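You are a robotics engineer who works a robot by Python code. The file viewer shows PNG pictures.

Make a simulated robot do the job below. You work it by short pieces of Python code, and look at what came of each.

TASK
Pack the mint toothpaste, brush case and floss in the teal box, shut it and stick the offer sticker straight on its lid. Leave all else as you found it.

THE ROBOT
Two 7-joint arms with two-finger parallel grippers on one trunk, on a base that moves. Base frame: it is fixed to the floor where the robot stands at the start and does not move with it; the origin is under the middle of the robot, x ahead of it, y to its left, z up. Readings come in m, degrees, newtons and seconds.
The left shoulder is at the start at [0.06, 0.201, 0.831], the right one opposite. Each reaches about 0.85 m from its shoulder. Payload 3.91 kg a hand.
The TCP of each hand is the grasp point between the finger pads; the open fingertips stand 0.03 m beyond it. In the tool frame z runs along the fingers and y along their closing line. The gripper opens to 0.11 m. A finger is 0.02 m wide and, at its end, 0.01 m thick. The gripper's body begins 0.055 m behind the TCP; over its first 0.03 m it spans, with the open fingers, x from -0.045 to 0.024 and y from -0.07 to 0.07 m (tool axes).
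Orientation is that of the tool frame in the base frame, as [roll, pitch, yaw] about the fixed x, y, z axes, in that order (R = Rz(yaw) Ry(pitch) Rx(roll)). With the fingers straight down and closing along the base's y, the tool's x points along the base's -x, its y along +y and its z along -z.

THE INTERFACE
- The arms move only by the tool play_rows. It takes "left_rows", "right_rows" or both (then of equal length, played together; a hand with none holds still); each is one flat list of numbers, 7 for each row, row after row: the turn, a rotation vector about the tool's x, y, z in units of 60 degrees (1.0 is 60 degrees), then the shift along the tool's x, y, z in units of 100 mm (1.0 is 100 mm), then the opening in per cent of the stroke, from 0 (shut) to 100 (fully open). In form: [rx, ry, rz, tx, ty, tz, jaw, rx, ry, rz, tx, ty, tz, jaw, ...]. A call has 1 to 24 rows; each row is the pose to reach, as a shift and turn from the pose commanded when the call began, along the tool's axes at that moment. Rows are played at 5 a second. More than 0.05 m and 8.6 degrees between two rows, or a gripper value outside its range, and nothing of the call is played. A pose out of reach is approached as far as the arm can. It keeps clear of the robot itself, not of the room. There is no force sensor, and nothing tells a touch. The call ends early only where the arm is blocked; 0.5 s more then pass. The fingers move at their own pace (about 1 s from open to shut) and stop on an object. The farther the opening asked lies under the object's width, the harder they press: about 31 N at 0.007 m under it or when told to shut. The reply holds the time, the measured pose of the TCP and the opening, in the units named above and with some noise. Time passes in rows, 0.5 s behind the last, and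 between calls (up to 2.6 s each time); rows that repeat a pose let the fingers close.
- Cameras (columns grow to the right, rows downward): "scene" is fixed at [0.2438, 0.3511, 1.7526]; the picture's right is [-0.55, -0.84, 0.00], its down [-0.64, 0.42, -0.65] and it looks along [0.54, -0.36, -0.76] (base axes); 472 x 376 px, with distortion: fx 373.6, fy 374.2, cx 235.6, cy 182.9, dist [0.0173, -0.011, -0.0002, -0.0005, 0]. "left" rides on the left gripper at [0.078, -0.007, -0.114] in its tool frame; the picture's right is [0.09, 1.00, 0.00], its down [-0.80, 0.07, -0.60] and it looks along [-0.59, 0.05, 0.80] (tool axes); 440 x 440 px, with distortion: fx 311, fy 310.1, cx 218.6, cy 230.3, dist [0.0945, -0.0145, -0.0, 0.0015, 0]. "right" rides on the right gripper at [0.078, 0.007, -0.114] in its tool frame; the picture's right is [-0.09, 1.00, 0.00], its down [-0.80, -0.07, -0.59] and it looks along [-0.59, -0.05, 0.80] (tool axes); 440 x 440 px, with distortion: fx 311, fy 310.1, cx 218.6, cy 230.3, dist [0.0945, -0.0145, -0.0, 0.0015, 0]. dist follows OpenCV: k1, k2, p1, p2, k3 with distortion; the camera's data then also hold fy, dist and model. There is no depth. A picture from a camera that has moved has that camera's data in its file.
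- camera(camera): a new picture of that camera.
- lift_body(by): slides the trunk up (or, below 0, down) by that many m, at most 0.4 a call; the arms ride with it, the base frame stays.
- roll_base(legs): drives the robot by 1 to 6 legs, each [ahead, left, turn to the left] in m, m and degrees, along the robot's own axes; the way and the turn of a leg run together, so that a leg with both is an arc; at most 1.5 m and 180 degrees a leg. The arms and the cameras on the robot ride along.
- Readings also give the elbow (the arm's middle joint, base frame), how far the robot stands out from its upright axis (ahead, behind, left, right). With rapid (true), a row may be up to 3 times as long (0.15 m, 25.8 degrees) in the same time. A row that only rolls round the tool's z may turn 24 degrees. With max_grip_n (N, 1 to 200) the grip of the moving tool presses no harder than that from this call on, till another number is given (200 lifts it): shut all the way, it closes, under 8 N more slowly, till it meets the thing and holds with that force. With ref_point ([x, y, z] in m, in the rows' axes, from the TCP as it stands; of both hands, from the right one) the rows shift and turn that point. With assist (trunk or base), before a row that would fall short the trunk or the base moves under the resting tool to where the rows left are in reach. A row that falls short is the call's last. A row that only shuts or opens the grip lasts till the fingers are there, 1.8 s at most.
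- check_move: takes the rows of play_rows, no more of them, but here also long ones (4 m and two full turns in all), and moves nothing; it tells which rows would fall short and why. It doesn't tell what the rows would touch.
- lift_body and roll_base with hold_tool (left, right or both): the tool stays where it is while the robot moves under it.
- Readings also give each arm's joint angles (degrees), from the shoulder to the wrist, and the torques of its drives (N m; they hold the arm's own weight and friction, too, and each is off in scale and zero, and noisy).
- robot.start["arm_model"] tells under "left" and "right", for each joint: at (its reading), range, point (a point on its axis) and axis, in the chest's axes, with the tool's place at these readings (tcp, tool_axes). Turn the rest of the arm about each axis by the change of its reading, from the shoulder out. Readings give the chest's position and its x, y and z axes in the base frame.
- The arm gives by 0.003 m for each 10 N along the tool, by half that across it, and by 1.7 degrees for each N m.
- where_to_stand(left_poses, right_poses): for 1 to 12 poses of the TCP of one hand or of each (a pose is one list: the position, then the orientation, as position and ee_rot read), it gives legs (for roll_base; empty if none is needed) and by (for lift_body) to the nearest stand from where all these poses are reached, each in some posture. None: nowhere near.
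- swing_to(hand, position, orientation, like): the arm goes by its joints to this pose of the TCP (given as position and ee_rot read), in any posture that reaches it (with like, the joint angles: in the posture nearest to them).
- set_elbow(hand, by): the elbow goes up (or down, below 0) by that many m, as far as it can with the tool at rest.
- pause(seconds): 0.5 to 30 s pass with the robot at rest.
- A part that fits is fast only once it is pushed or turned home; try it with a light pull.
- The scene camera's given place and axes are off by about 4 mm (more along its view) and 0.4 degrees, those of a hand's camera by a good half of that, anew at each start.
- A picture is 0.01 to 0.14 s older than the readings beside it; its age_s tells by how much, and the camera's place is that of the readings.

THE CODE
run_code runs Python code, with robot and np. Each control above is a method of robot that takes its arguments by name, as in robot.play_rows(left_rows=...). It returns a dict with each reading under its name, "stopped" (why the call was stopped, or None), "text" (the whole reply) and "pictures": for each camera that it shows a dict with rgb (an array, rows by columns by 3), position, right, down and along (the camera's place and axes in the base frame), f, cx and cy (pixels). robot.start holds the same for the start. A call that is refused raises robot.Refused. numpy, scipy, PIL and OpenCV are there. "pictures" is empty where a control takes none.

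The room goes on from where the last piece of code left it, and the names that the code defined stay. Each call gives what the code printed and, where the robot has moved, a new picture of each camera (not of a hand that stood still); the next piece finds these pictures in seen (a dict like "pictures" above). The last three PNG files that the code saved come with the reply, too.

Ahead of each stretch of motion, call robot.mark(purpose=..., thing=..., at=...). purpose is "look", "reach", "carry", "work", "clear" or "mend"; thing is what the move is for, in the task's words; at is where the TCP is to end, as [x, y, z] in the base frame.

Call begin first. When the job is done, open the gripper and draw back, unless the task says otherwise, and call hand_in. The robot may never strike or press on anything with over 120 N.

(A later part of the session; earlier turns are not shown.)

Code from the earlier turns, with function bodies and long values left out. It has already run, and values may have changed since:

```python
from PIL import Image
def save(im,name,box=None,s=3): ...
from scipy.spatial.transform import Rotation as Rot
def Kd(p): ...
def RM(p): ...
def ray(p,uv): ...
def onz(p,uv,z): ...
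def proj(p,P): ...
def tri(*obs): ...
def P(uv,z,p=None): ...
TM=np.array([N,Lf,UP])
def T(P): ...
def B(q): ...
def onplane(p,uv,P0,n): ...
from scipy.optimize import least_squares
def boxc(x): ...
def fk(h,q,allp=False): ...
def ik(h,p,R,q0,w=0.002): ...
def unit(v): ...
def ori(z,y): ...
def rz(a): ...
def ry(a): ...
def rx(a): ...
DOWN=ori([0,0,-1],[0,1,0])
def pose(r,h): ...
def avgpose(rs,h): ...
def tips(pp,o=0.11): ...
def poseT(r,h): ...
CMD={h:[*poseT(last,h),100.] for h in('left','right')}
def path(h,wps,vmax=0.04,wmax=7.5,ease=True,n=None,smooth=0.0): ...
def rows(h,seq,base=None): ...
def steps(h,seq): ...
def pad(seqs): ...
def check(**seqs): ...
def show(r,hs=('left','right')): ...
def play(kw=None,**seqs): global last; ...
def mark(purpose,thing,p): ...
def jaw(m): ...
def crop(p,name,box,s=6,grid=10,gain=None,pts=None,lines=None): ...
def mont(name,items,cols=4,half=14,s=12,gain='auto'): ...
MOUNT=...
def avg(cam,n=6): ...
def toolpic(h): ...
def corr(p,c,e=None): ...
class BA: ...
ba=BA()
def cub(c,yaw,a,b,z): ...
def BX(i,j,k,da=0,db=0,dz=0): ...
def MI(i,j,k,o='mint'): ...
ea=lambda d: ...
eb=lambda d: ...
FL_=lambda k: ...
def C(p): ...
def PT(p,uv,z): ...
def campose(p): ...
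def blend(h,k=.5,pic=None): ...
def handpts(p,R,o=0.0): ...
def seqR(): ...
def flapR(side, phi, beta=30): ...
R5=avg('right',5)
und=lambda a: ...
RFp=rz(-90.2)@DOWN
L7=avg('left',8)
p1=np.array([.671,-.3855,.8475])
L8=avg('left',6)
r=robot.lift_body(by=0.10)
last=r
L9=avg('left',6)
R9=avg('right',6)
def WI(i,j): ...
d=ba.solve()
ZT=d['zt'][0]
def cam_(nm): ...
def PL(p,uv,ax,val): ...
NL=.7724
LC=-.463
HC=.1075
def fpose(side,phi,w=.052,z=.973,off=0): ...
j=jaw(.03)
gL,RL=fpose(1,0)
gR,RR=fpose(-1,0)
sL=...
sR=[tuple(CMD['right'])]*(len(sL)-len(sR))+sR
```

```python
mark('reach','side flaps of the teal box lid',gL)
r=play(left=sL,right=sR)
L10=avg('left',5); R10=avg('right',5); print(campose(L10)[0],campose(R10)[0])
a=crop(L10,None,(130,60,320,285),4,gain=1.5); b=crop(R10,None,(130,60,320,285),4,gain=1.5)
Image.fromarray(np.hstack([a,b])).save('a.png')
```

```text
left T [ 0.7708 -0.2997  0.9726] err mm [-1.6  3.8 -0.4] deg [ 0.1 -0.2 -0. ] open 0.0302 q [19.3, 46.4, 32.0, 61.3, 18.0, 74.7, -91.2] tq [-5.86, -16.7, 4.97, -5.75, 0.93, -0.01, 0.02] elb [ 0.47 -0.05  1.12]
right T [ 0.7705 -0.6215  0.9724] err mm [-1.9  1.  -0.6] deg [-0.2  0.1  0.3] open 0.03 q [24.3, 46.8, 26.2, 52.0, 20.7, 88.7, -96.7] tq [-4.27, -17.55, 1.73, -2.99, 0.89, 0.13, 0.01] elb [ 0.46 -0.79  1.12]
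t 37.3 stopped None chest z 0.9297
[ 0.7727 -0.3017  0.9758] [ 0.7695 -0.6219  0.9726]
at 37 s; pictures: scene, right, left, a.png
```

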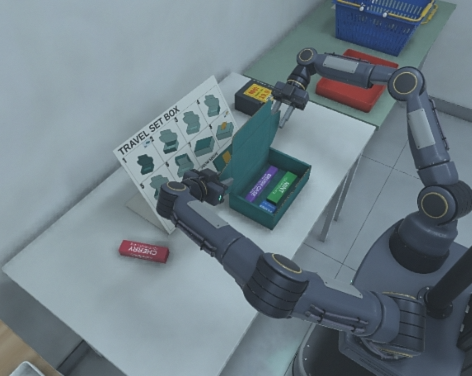

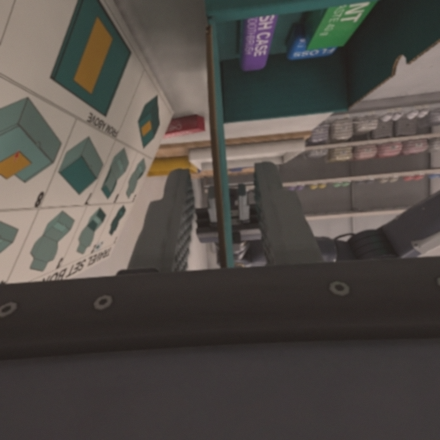

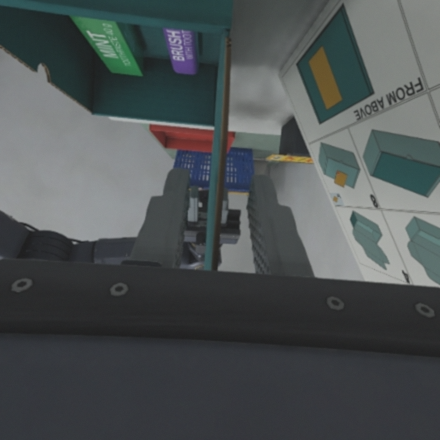

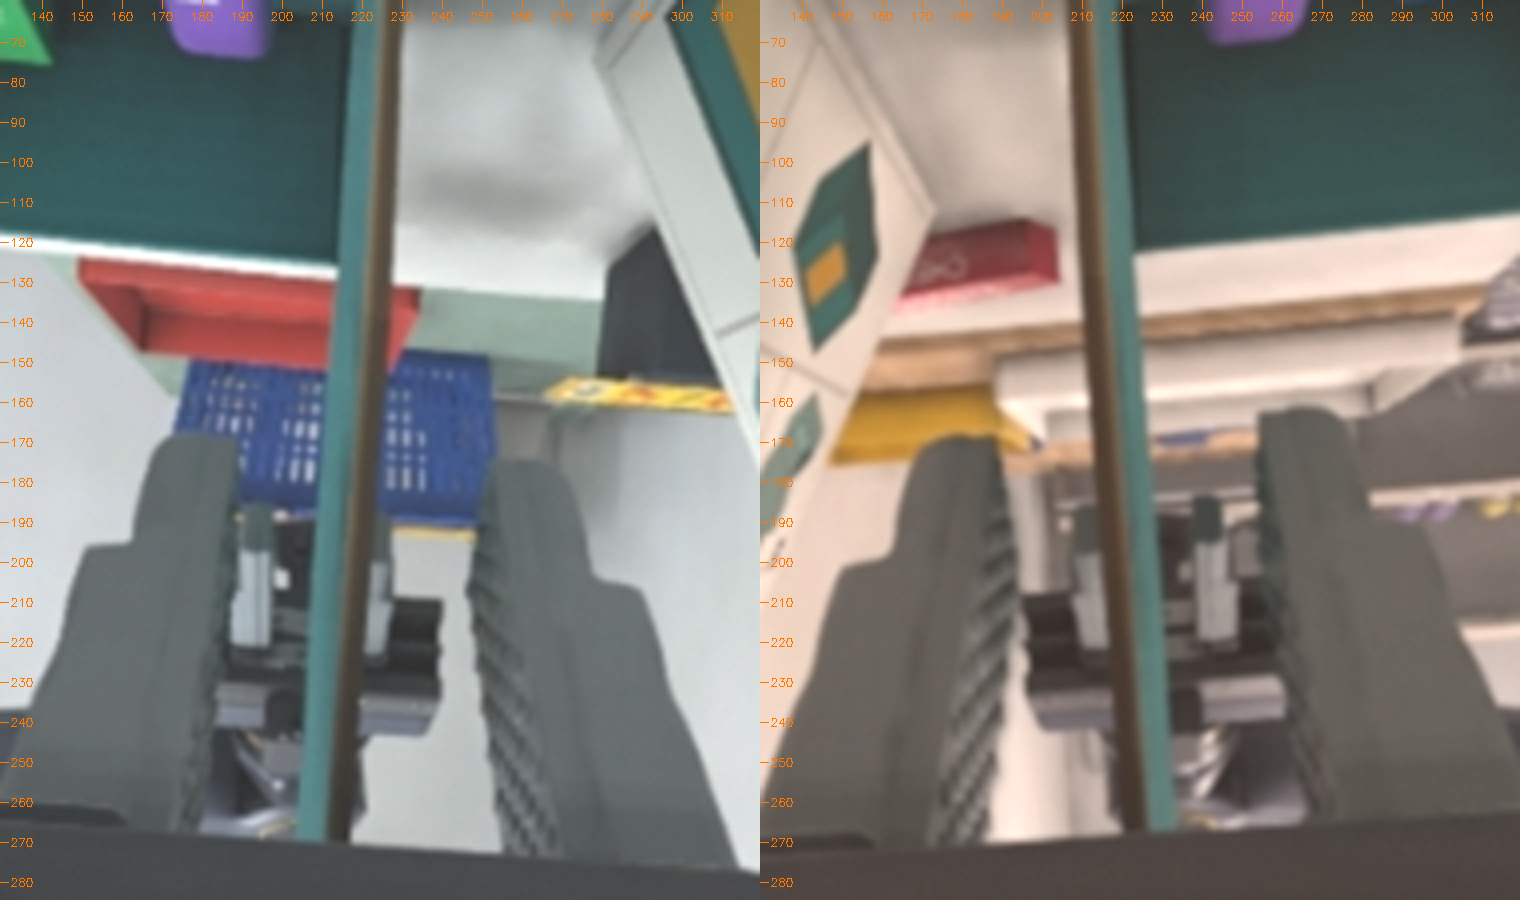

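```python
CMD['right'][0]=CMD['right'][0]+[-.0025,0,0]; CMD['left'][0]=CMD['left'][0]+[0,.002,.001]
jf=jaw(.0065)
def ramp(a,b,n):
    w=np.ones(n); w[0]=.5; w[-1]=.45; return a+(b-a)*np.cumsum(w)/w.sum()
ang=ramp(0,100,15)
sq={h:[(*fpose(s_,0),jaw(.02)),(*fpose(s_,0),jf)]+[(*fpose(s_,a),jf) for a in ang] for h,s_ in(('left',1),('right',-1))}
mark('work','side flaps of the teal box lid',fpose(1,100)[0])
r=play(**sq)
L11=avg('left',5); R11=avg('right',5); S11=avg('scene',6); print(campose(L11)[0],campose(R11)[0])
crop(S11,'a.png',(205,85,335,240),8,gain=1.4)
```

```text
left T [ 0.7191 -0.3643  0.9709] err mm [-2.1  0.2 -2.1] deg [ 0.   0.1 -0. ] open 0.0061 q [-43.5, 29.0, -9.9, 107.1, 87.0, -45.3, -71.1] tq [-3.83, -8.16, 2.43, -7.08, -0.63, 0.03, 0.04] elb [ 0.35 -0.21  1.25]
right T [ 0.7211 -0.5611  0.9728] err mm [-0.1  0.4 -0.2] deg [-0.5 -0.1  0. ] open 0.0067 q [-14.9, 18.8, 9.1, 114.3, 75.4, -41.9, -74.7] tq [-2.99, -8.51, 1.23, -3.94, -0.95, 0.0, 0.06] elb [ 0.34 -0.7   1.24]
t 41.9 stopped None chest z 0.9315
[ 0.72   -0.3644  0.9729] [ 0.722  -0.5616  0.9729]
at 42 s; pictures: scene, right, left, a.png
```

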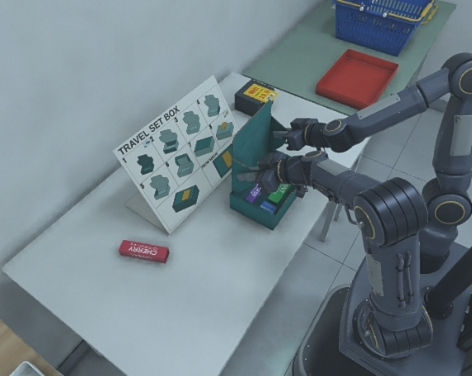

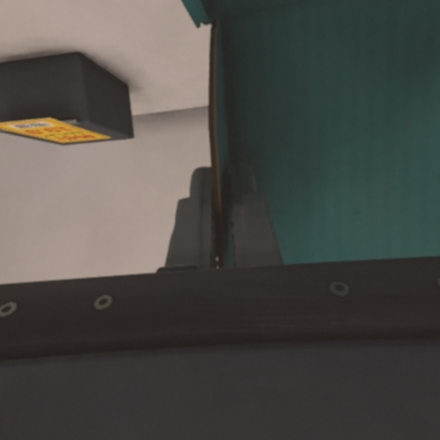

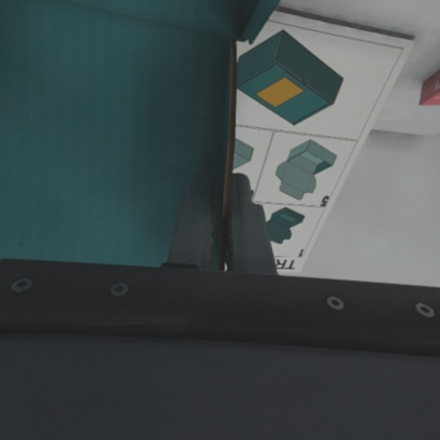

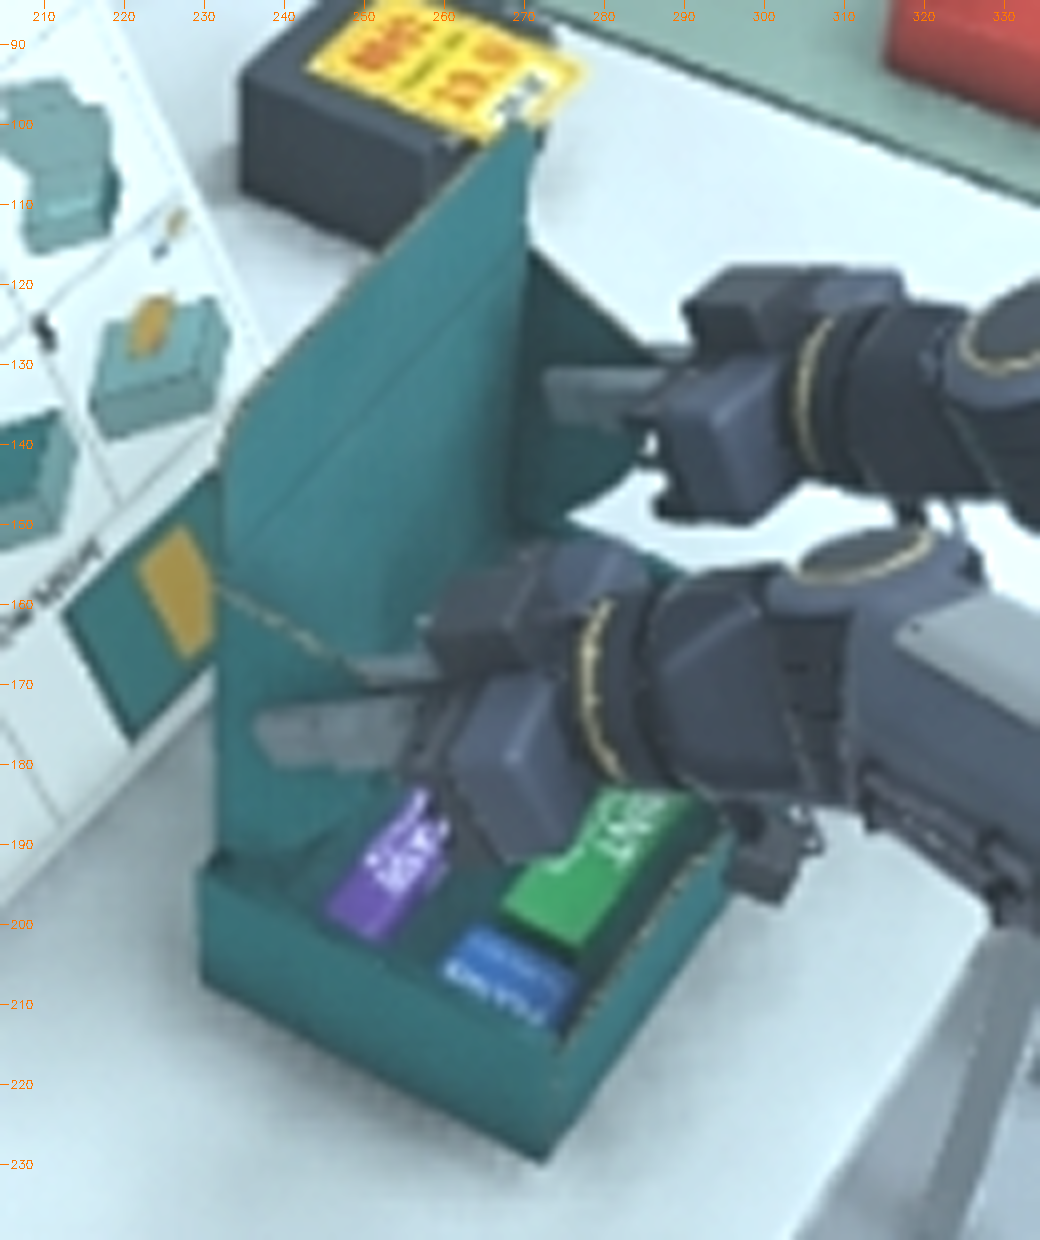

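```python
mark('clear','side flaps of the teal box lid',fpose(1,100)[0])
r=play(left=[(*fpose(1,100),jaw(.055))],right=[(*fpose(-1,100),jaw(.055))])
L12=avg('left',5); R12=avg('right',5); S12=avg('scene',6)
a=crop(L12,None,(120,0,330,285),3.5,gain=2); b=crop(R12,None,(120,0,330,285),3.5,gain=2)
Image.fromarray(np.hstack([a,b])).save('a.png')
crop(S12,'b.png',(205,85,335,240),8,gain=1.4)
```

```text
left T [ 0.7198 -0.3642  0.9705] err mm [-1.4  0.3 -2.5] deg [ 0.4 -0.1  0.2] open 0.0555 q [-43.5, 29.3, -9.9, 107.1, 86.4, -45.5, -70.8] tq [-3.97, -9.1, 1.56, -7.05, -0.64, -0.2, 0.05] elb [ 0.36 -0.22  1.25]
right T [ 0.7236 -0.5604  0.9726] err mm [ 2.4  1.  -0.4] deg [-0.3  0.1  0.1] open 0.055 q [-14.9, 18.9, 9.1, 114.0, 75.7, -41.8, -75.0] tq [-2.89, -8.85, 0.75, -3.56, -0.69, -0.14, 0.0] elb [ 0.34 -0.7   1.24]
t 43.3 stopped None chest z 0.9315
at 43 s; pictures: scene, right, left, a.png, b.png
```

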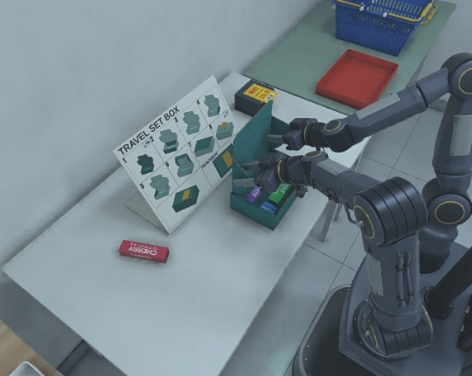

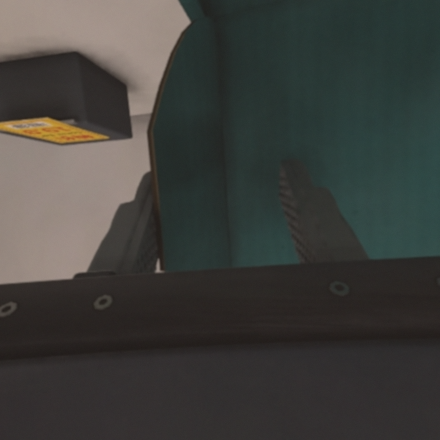

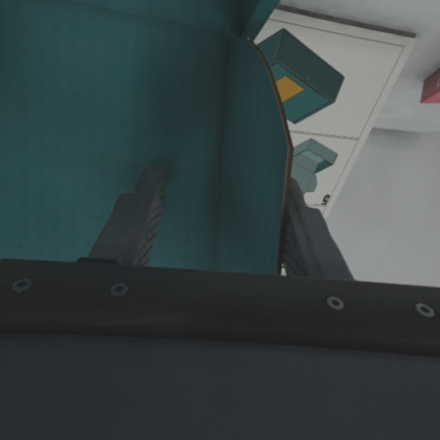

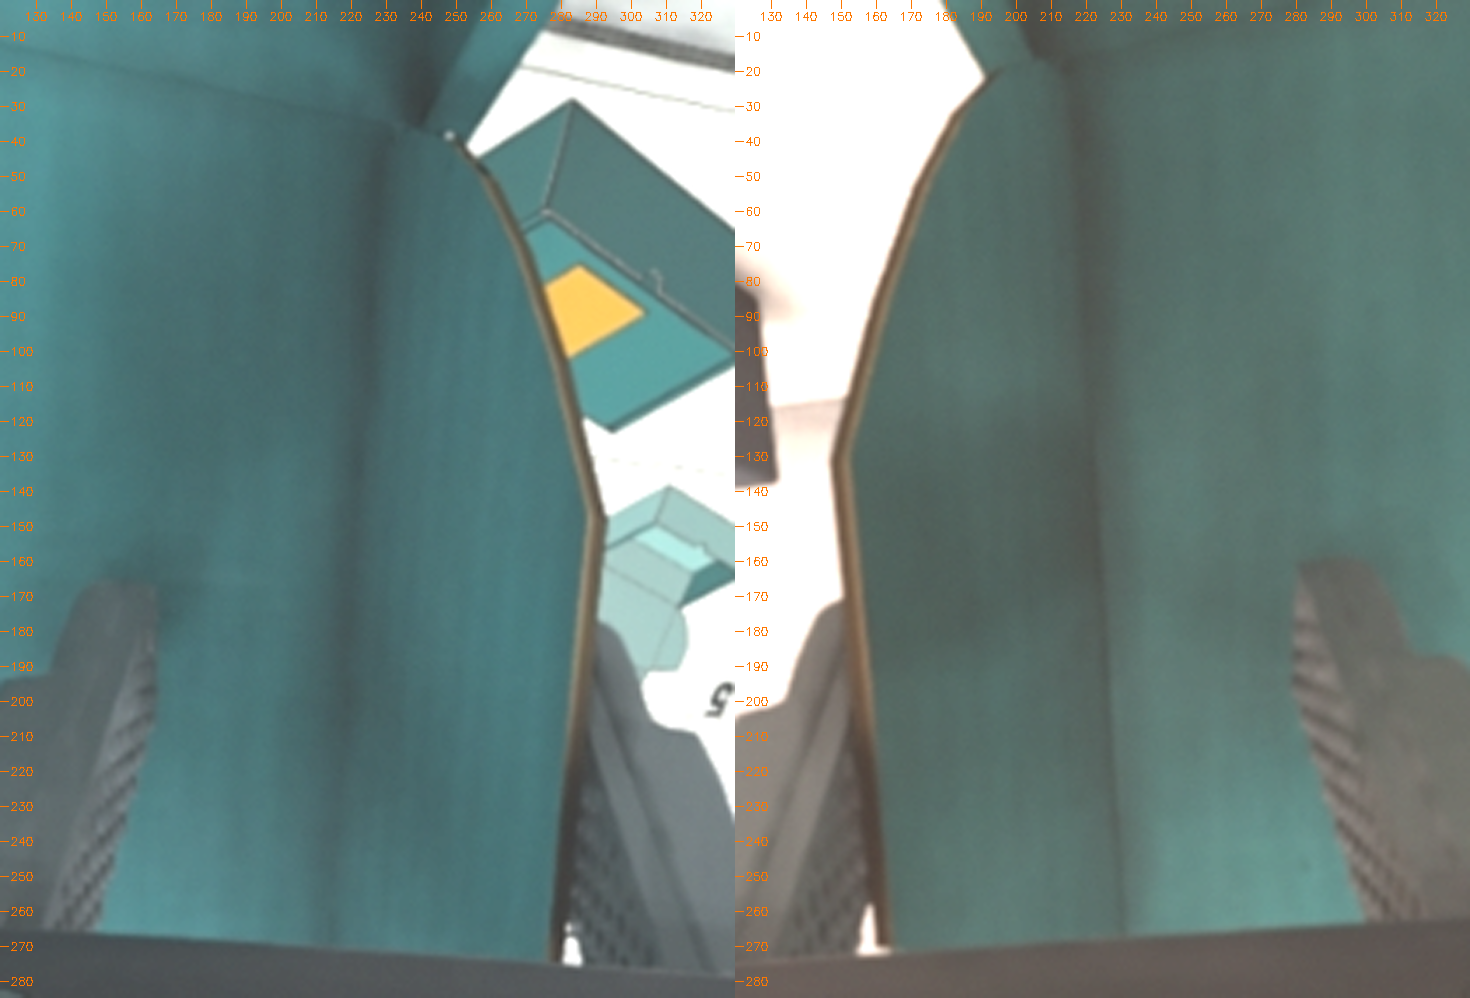

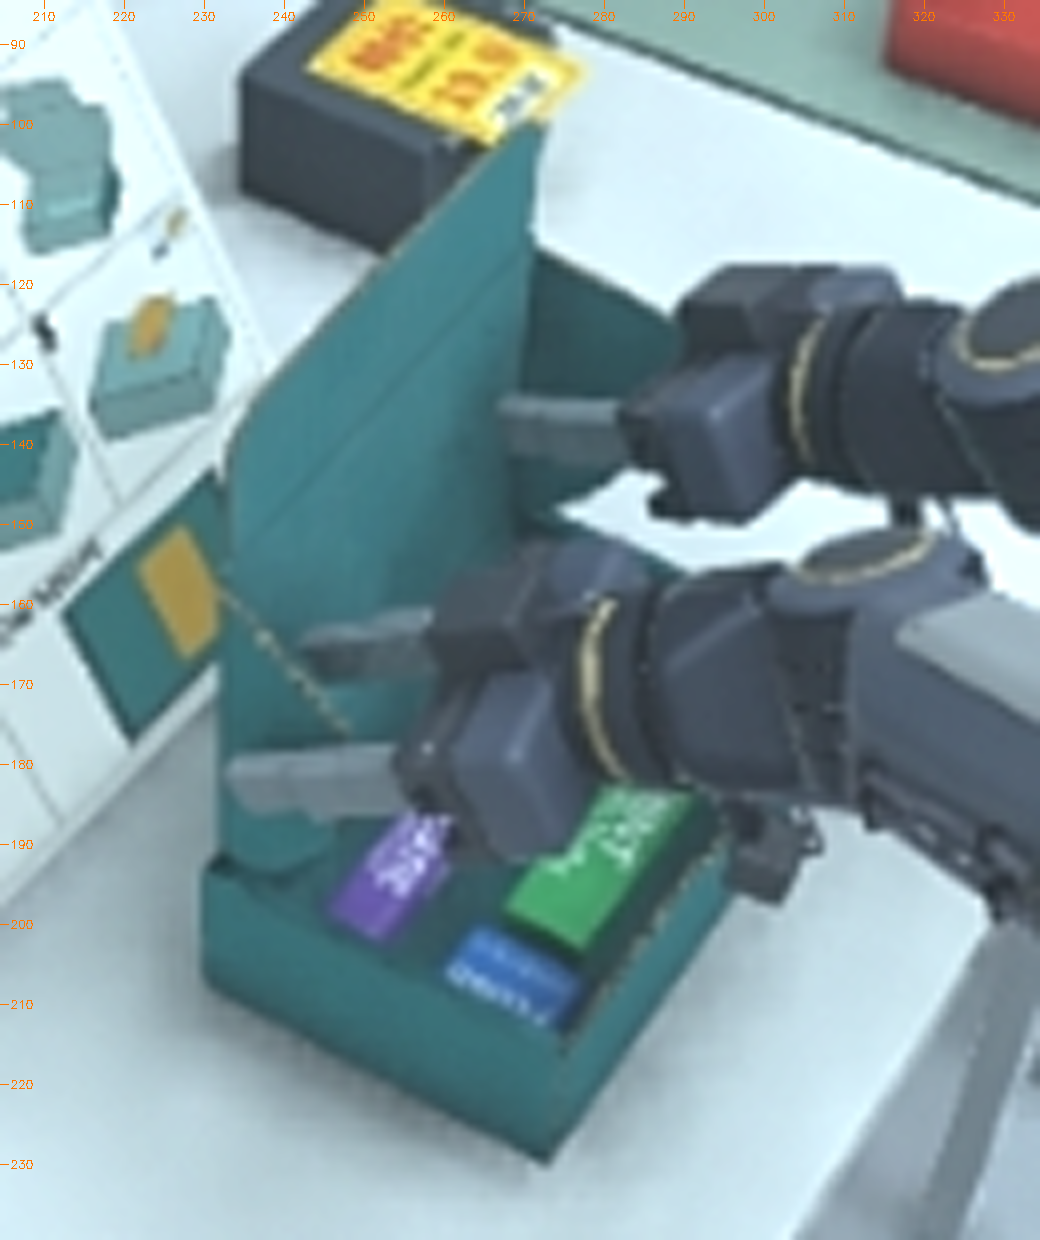

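```python
mark('look','spring-back of the right side flap',fpose(-1,100)[0])
r=play(right=[(*fpose(-1,100),jaw(.10))])
R13=avg('right',6); S13=avg('scene',6); L13=avg('left',4)
crop(R13,'a.png',(60,0,360,285),4,gain=2)
crop(S13,'b.png',(205,85,335,240),8,gain=1.4)
```

```text
right T [ 0.7241 -0.5605  0.975 ] err mm [2.9 0.9 2. ] deg [-0.3  0.2  0.2] open 0.1 q [-14.9, 18.8, 9.2, 114.0, 76.0, -41.7, -75.2] tq [-2.7, -8.95, 0.49, -3.64, -0.73, -0.29, 0.03] elb [ 0.34 -0.7   1.24]
t 44.1 stopped None chest z 0.9315
at 44 s; pictures: scene, right, a.png, b.png
```

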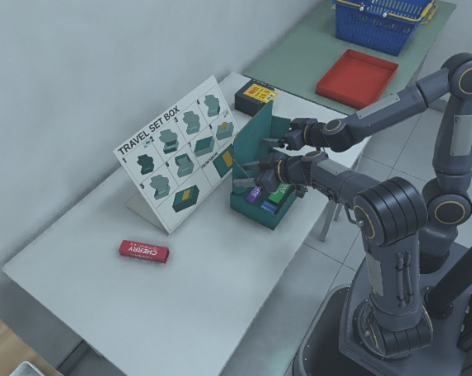

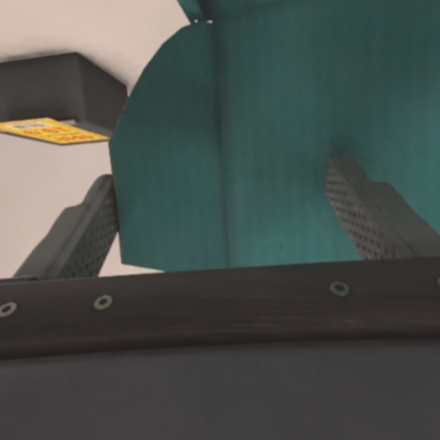

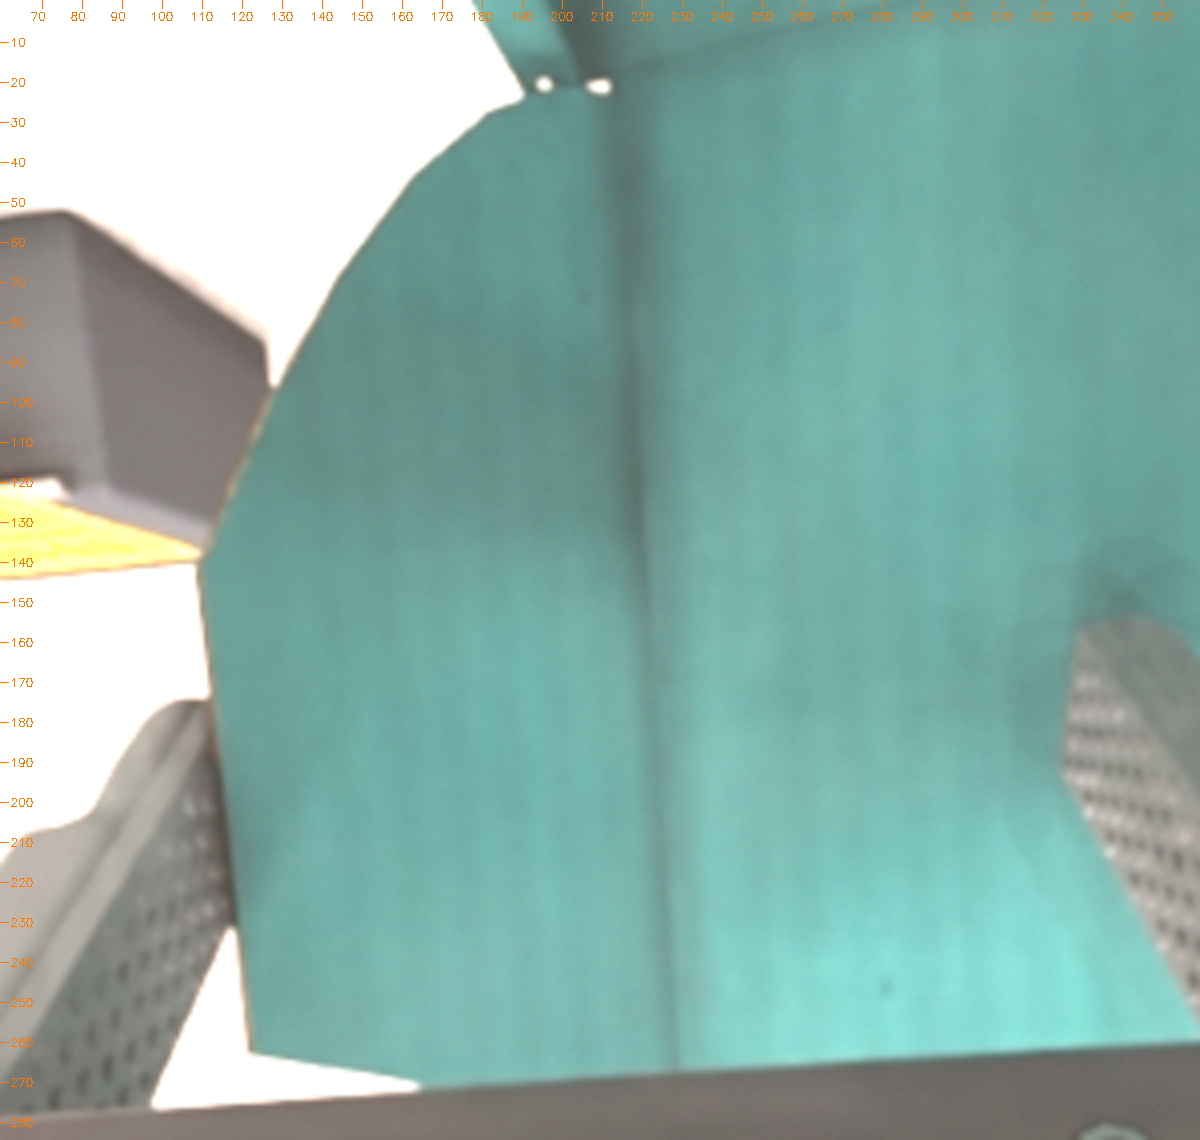

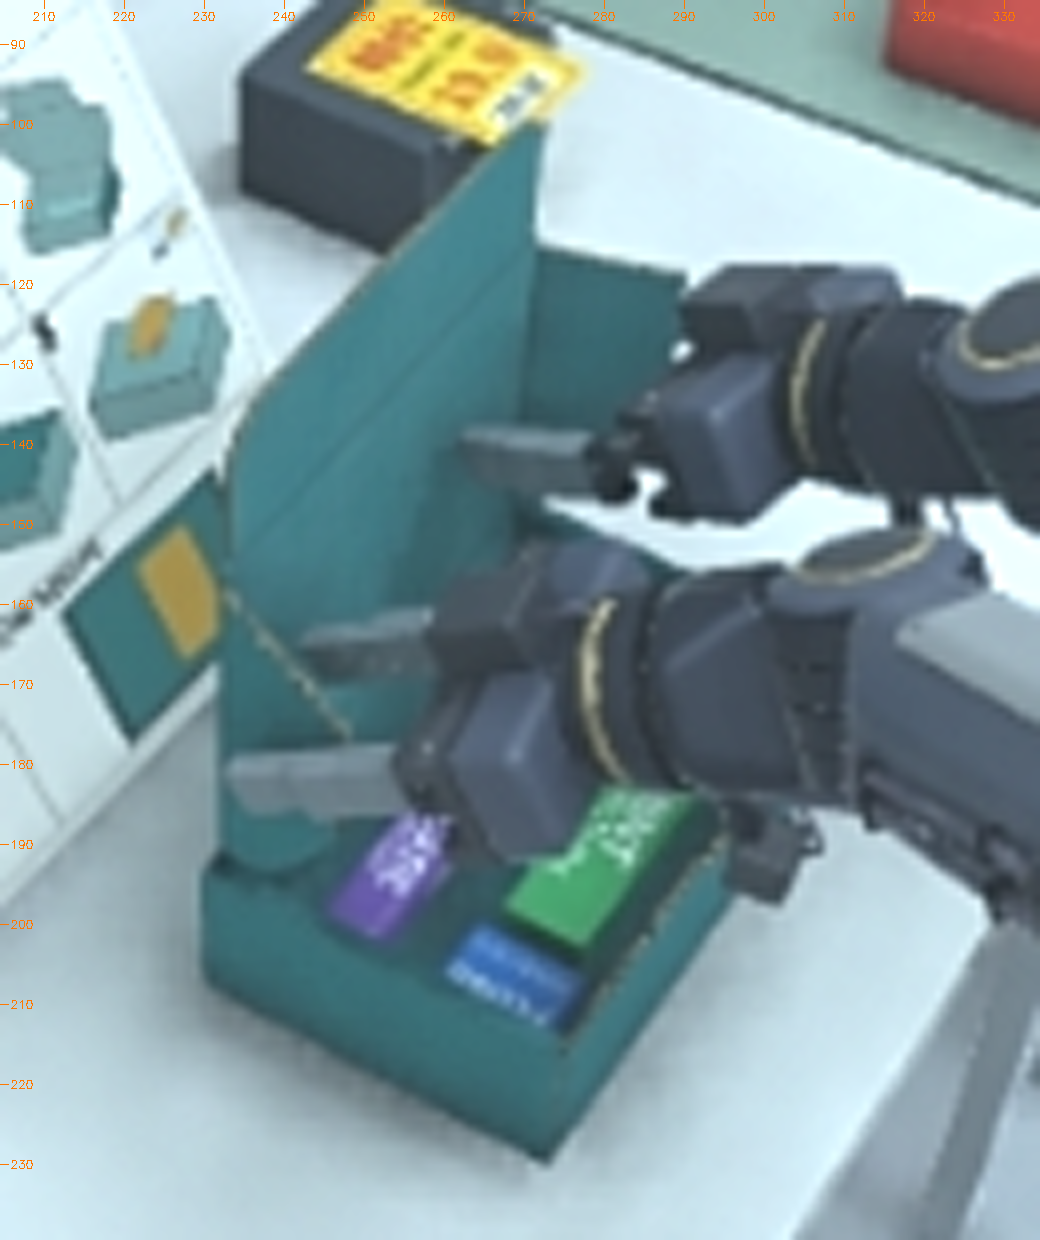

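```python
G=dict(W=.2369,D=.1565,H=.0721,L=.151,HC=.1075,fw=.063,ff=.062)
ST=dict(n=.6167,l=-.463,yaw=0.,al=90.,pl=74.,pr=50.,pf=0.)
def bmodel(st,g=G):
    Rz=rz(st['yaw']); O=np.array([st['n'],st['l'],ZT]); W=lambda q:O+np.array(q,float)@Rz.T
    a=np.radians(st['al']); es=np.array([-np.cos(a),0,np.sin(a)]); ew=np.array([-np.sin(a),0,-np.cos(a)]); et=np.array([0,1.,0]); Hn=np.array([g['D']-.001,0,g['H']-.001])
    lid=lambda s,t,w=0:W(Hn+es*s+et*t+ew*w)
    def side(sd,s,w):
        f=np.radians(st['pl'] if sd>0 else st['pr']); return lid(s,sd*(g['HC']+w*np.cos(f)),w*np.sin(f))
    def front(t,w):
        f=np.radians(st['pf']); return lid(g['L']+w*np.cos(f),t,w*np.sin(f))
    return W,lid,side,front
OUT=[(.004,0),(.004,.012),(.012,.026),(.025,.041),(.04,.053),(.062,.063),(.12,.063),(.143,0)]
def blines(st,g=G):
    W,lid,side,front=bmodel(st,g); w,D,H=g['W']/2,g['D'],g['H']
    Ls=[[W([0,w,z]),W([D,w,z]),W([D,-w,z]),W([0,-w,z]),W([0,w,z])] for z in(0,H)]+[[W([a,b,0]),W([a,b,H])] for a in(0,D) for b in(w,-w)]
    Ls+=[[lid(0,g['HC']),lid(g['L'],g['HC']),lid(g['L'],-g['HC']),lid(0,-g['HC']),lid(0,g['HC'])]]
    Ls+=[[side(sd,*q) for q in OUT] for sd in(1,-1)]
    Ls+=[[front(.105,0),front(.105,g['ff']-.015),front(.09,g['ff']),front(-.09,g['ff']),front(-.105,g['ff']-.015),front(-.105,0)]]
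    return Ls
def PJ(p,Q): return proj(C(p),B(Q))
def over(p,name,box,s,st=None,gain=1.5,extra=None,**k):
    out=[]; c=C(p)
    for Lq in blines(st or ST)+(extra or []):
        Q=np.vstack([np.linspace(a,b,8) for a,b in zip(Lq[:-1],Lq[1:])]); X=(B(Q)-c['position'])@RM(c).T
        ok=(X[:,2]>.02)&(np.hypot(X[:,0],X[:,1])<1.3*X[:,2]); uv=PJ(p,Q)
        out+=[[uv[i],uv[i+1]] for i in range(len(Q)-1) if ok[i] and ok[i+1]]
    return crop(p,name,box,s,gain=gain,lines=out,**k)
def fitstate(obs,free,st=None,gfree=(),prior=None):
    """obs: (pic,uv,fn) point, or (pic,uv,fnA,fnB) line; fn takes the model tuple and G"""
    st=dict(st or ST); g=dict(G)
    def f(x):
        for k,v in zip(list(free)+list(gfree),x): (st if k in free else g)[k]=v
        m=bmodel(st,g); out=[]
        for o in obs:
            c=C(o[0]); wt=1.5 if o[0]['cam']=='scene' else .5
            if len(o)==3: out+=list((proj(c,B(o[2](m,g)))[0]-o[1])*wt)
            else:
                n=unit(np.cross(B(o[2](m,g))-c['position'],B(o[3](m,g))-c['position'])); out.append(ray(c,o[1])@n*c['f']*wt)
        for k,(v,sg) in (prior or {}).items(): out.append(((st if k in st else g)[k]-v)/sg)
        return np.array(out)
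    r=least_squares(f,[st[k] for k in free]+[g[k] for k in gfree],x_scale='jac'); f(r.x)
    print({k:round(float(v),4) for k,v in st.items()},{k:round(float(g[k]),4) for k in gfree},'res',r.fun.round(1)); return st,g
def cor(i,j,k): return lambda m,g:m[0]([i*g['D'],j*g['W']/2,k*g['H']])
def LID(s,t): return lambda m,g:m[1](s*g['L'],t*g['HC'])
def SID(sd,s): return lambda m,g:m[2](sd,s,g['fw'])
obs=[(S13,(273.1,230.2),cor(0,1,0)),(S13,(229.7,206.8),cor(1,1,0)),(S13,(274.2,216),cor(0,1,1)),(S13,(229.9,192.8),cor(1,1,1)),
 (R13,(214,40),LID(0,-1),LID(1,-1)),(R13,(228.5,260),LID(0,-1),LID(1,-1)),(R13,(260,8.5),LID(0,-1),LID(0,1)),(R13,(109.5,145),SID(-1,0),SID(-1,.1)),(R13,(121.8,260),SID(-1,0),SID(-1,.1)),
 (L12,(228.5,50),LID(0,1),LID(1,1)),(L12,(213.5,260),LID(0,1),LID(1,1)),(L12,(150,18),LID(0,-1),LID(0,1)),(L12,(290.5,152),SID(1,0),SID(1,.1)),(L12,(279,268),SID(1,0),SID(1,.1)),
 (S13,(290.2,118.7),SID(-1,.12)),(S13,(271.7,115),lambda m,g:m[1](.143,-g['HC']))]
st,g=fitstate(obs,['n','l','yaw','al','pl','pr'],gfree=['fw'],prior={'fw':(.063,.001)})
ST.update(st); m=bmodel(ST,g)
pp,RR_=campose(R13); print('tip in tool',[RR_.T@(m[2](-1,s,g['fw'])-pp) for s in(.09,.11)])
o=m[2](-1,0,0); e1=m[2](-1,1,0)-o; e2=m[2](-1,0,1)-o
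for uv in[(204,21),(191,24),(181.5,27.7),(163,43.5),(144.5,67.5),(127,98),(109,142),(121.8,262),(165,271)]:
    X=T(onplane(C(R13),uv,B(o),B(np.cross(e1,e2))))-o; print(uv,round(X@e1,4),round(X@e2,4))
over(R13,'a.png',(60,0,360,285),4,gain=2); over(S13,'b.png',(205,85,335,240),8)
```

```text
{'n': 0.6145, 'l': -0.4637, 'yaw': 0.6113, 'al': 89.6304, 'pl': 75.0911, 'pr': 49.93, 'pf': 0.0} {'fw': 0.0624} res [-0.4  0.1 -0.3  0.5  0.9  0.6 -1.  -0.  -0.6 -0.8 -0.4 -0.4 -0.3  0.2  0.6  0.1 -0.1  0.1 -0.2  0.9 -1.5 -0.1 -0.6]
tip in tool [array([ 0.0052, -0.0494,  0.0135]), array([-0.0121, -0.0496,  0.0034])]
(204, 21) 0.0014 0.0048
(191, 24) 0.0049 0.0131
(181.5, 27.7) 0.008 0.019
(163, 43.5) 0.0176 0.0303
(144.5, 67.5) 0.0303 0.0413
(127, 98) 0.0452 0.0515
(109, 142) 0.0652 0.062
(121.8, 262) 0.1202 0.0621
(165, 271) 0.1289 0.0406
at 44 s; pictures: a.png, b.png
```

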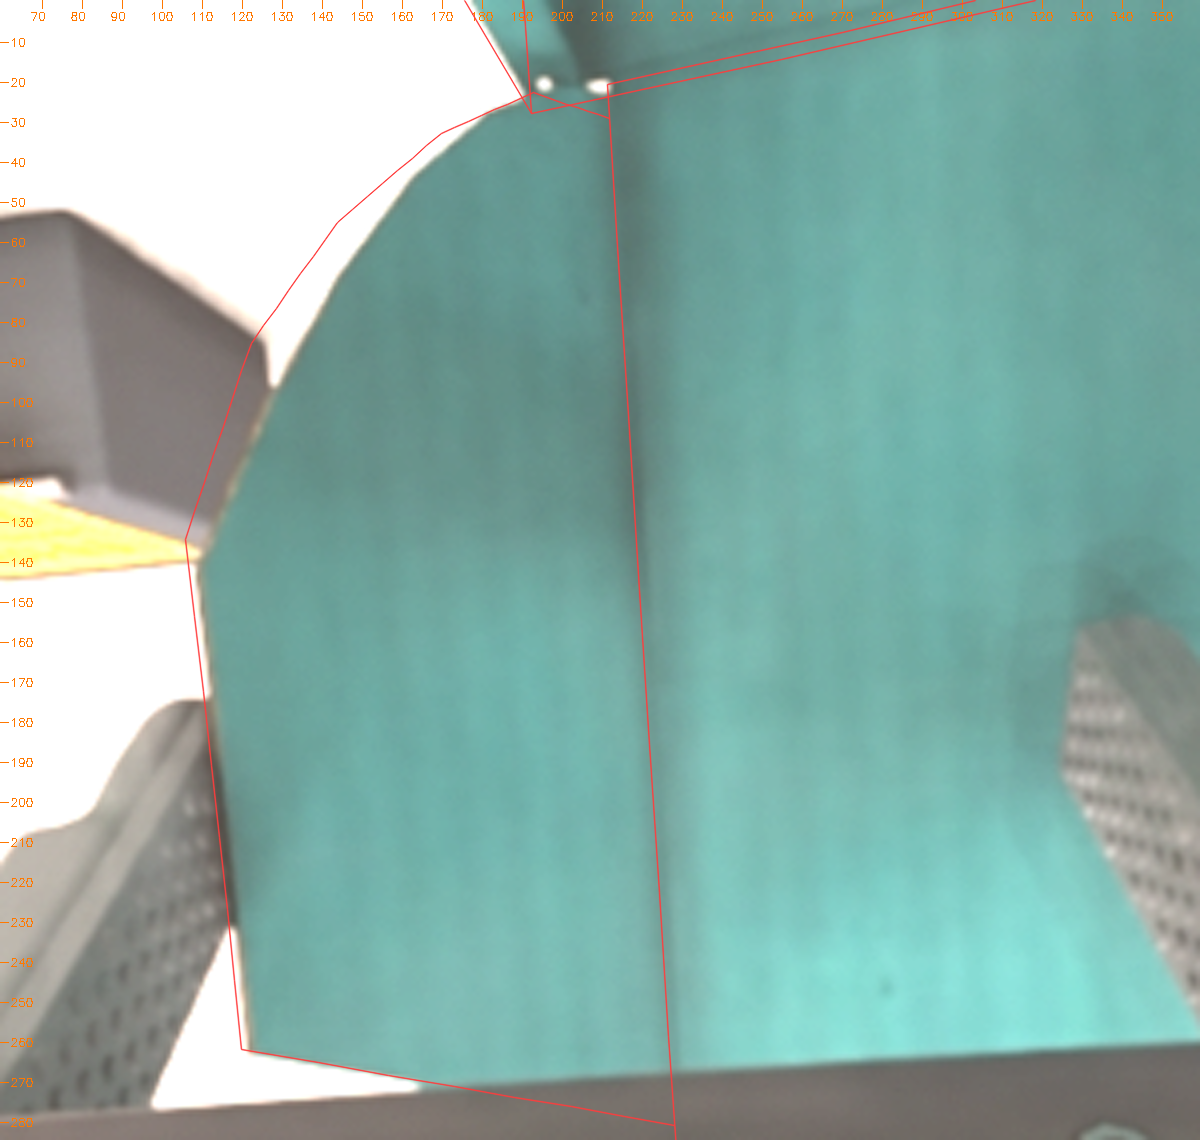

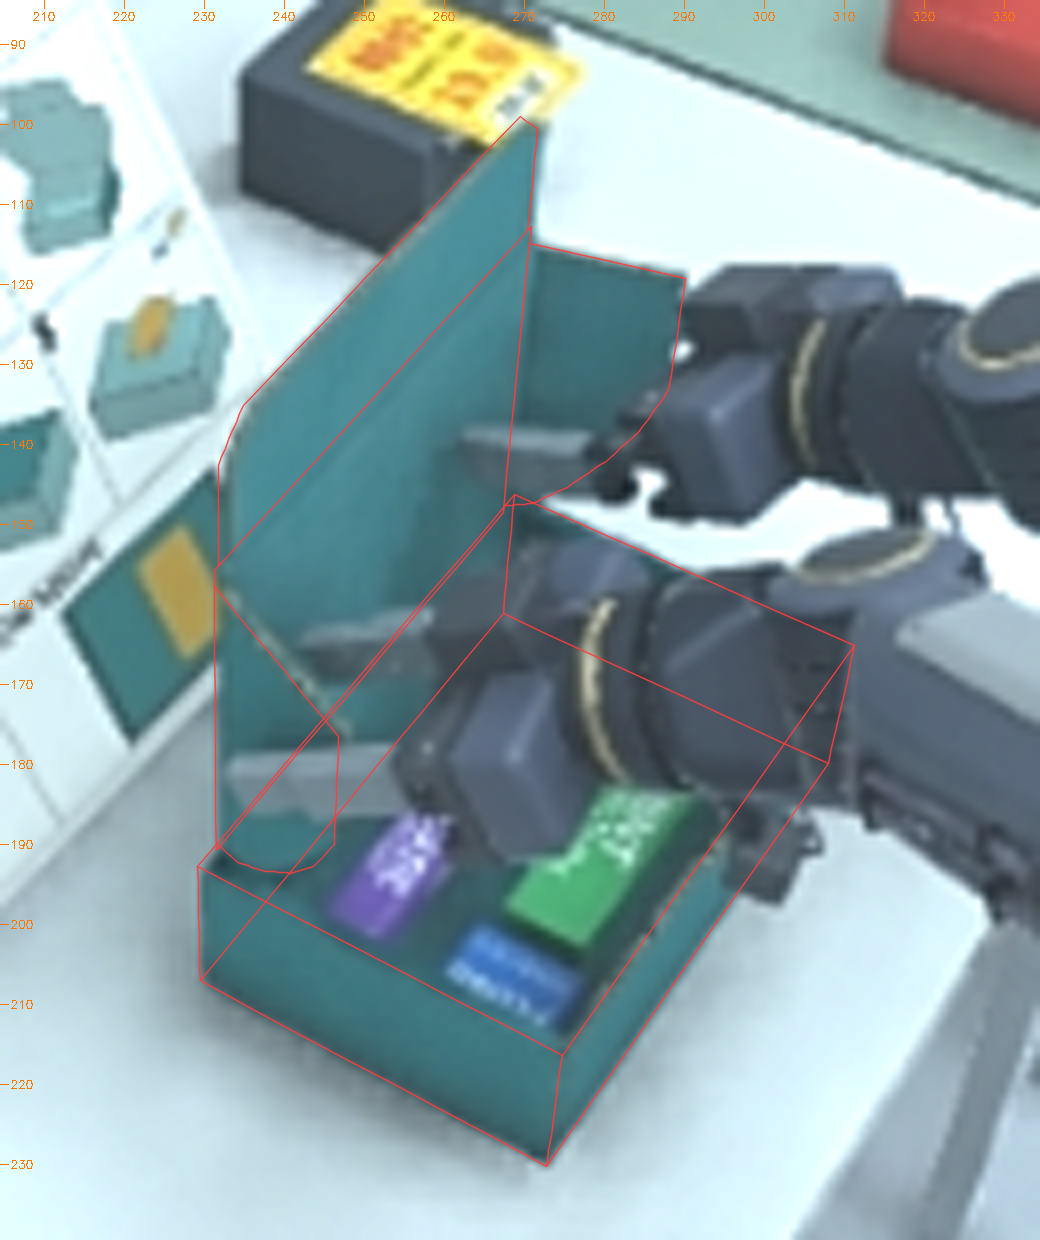

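```python
G.update(fw=.0622,L=.1513); OUT[:]=[(.001,0),(.0014,.005),(.005,.013),(.008,.019),(.0176,.0303),(.0303,.0413),(.045,.0515),(.065,.062),(.1202,.062),(.1453,0)]
def lidR(st): return rz(st['yaw'])@ry(-(90-st['al']))
def hold(st,side,al,ph=100,E=66,s=.105,w=.032):
    q=dict(st,al=al,pl=ph,pr=ph); m=bmodel(q); R=lidR(q)@flapR(side,ph,E)
    return m[2](side,s,w)-.02*R[:,2],R
for h,pc in(('left',L13),('right',R13)):
    print(h,campose(pc)[0]-CMD[h][0])
st0=dict(ST,yaw=.4,al=89.6)
jf=jaw(.006)
sq={}
for h,sd in(('left',1),('right',-1)):
    p_,R_=hold(st0,sd,st0['al']); sq[h]=path(h,[(p_,R_,jaw(.012))],n=7)+[(p_,R_,jf)]; print(h,p_)
check(**sq)
sq2={h:sq[h]+[(*hold(st0,sd,a),jf) for a in ramp(89.6,32,9)] for h,sd in(('left',1),('right',-1))}
check(**sq2)
for h in sq2:
    p_,R_,_=sq2[h][-1]; F,H=handpts(p_,R_,.006); print(h,p_,'finger zmin',F[:,2].min(),'cam',p_+R_@MOUNT[h][0],'wrist',p_-.205*R_[:,2])
```

```text
left [-0.0004  0.0004  0.0001]
right [0.0015 0.0015 0.0012]
left [ 0.729  -0.3624  0.9966]
right [ 0.7304 -0.5634  0.9966]
{'left': array([0.004, 6.302]), 'right': array([0.004, 6.302])} 8 rows
every row is in reach
{'left': array([0.016, 7.245]), 'right': array([0.016, 7.245])} 17 rows
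every row is in reach
left [ 0.6439 -0.363   0.9054] finger zmin 0.8893997182339579 cam [ 0.5219 -0.3912  0.8466] wrist [ 0.4416 -0.3789  0.935 ]
right [ 0.6453 -0.564   0.9054] finger zmin 0.8893997182339579 cam [ 0.5229 -0.5376  0.8466] wrist [ 0.4428 -0.551   0.935 ]
at 44 s; pictures: scene
```

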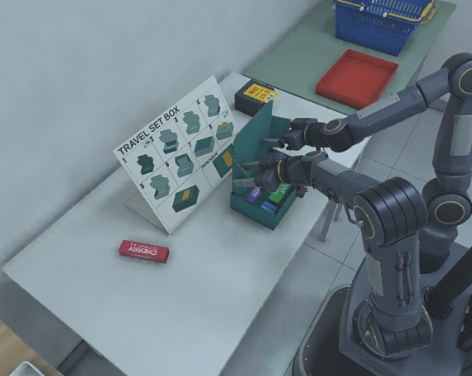

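```python
CMD['right'][0]=CMD['right'][0]+[.001,.001,.0008]
mark('work','side flaps of the teal box lid',sq['left'][-1][0])
r=play(**sq)
L14=avg('left',5); R14=avg('right',5); S14=avg('scene',6); print(campose(L14)[0],campose(R14)[0])
ST.update(pl=98,pr=98)
a=over(L14,None,(110,0,330,285),3.5,gain=2); b=over(R14,None,(110,0,330,285),3.5,gain=2)
Image.fromarray(np.hstack([a,b])).save('a.png'); over(S14,'b.png',(205,85,335,240),8)
```

```text
left T [ 0.7265 -0.3627  0.9969] err mm [-2.4 -0.3  0.3] deg [-0.  -0.  -0.2] open 0.0057 q [-27.0, 32.1, 5.9, 77.6, 140.5, -66.2, -127.2] tq [-4.84, -11.75, 3.09, -7.66, -0.13, 0.48, 0.03] elb [ 0.4  -0.19  1.23]
right T [ 0.7285 -0.5646  0.9949] err mm [-1.8 -1.1 -1.7] deg [-0.2  0.3  0.1] open 0.0096 q [-6.7, 25.0, 18.7, 83.3, 136.8, -64.5, -135.8] tq [-3.88, -10.93, 1.51, -3.91, -0.11, 0.58, -0.03] elb [ 0.38 -0.7   1.23]
t 48.4 stopped None chest z 0.9315
[ 0.7279 -0.3632  0.9983] [ 0.7295 -0.5653  0.9952]
at 48 s; pictures: scene, right, left, a.png, b.png
```

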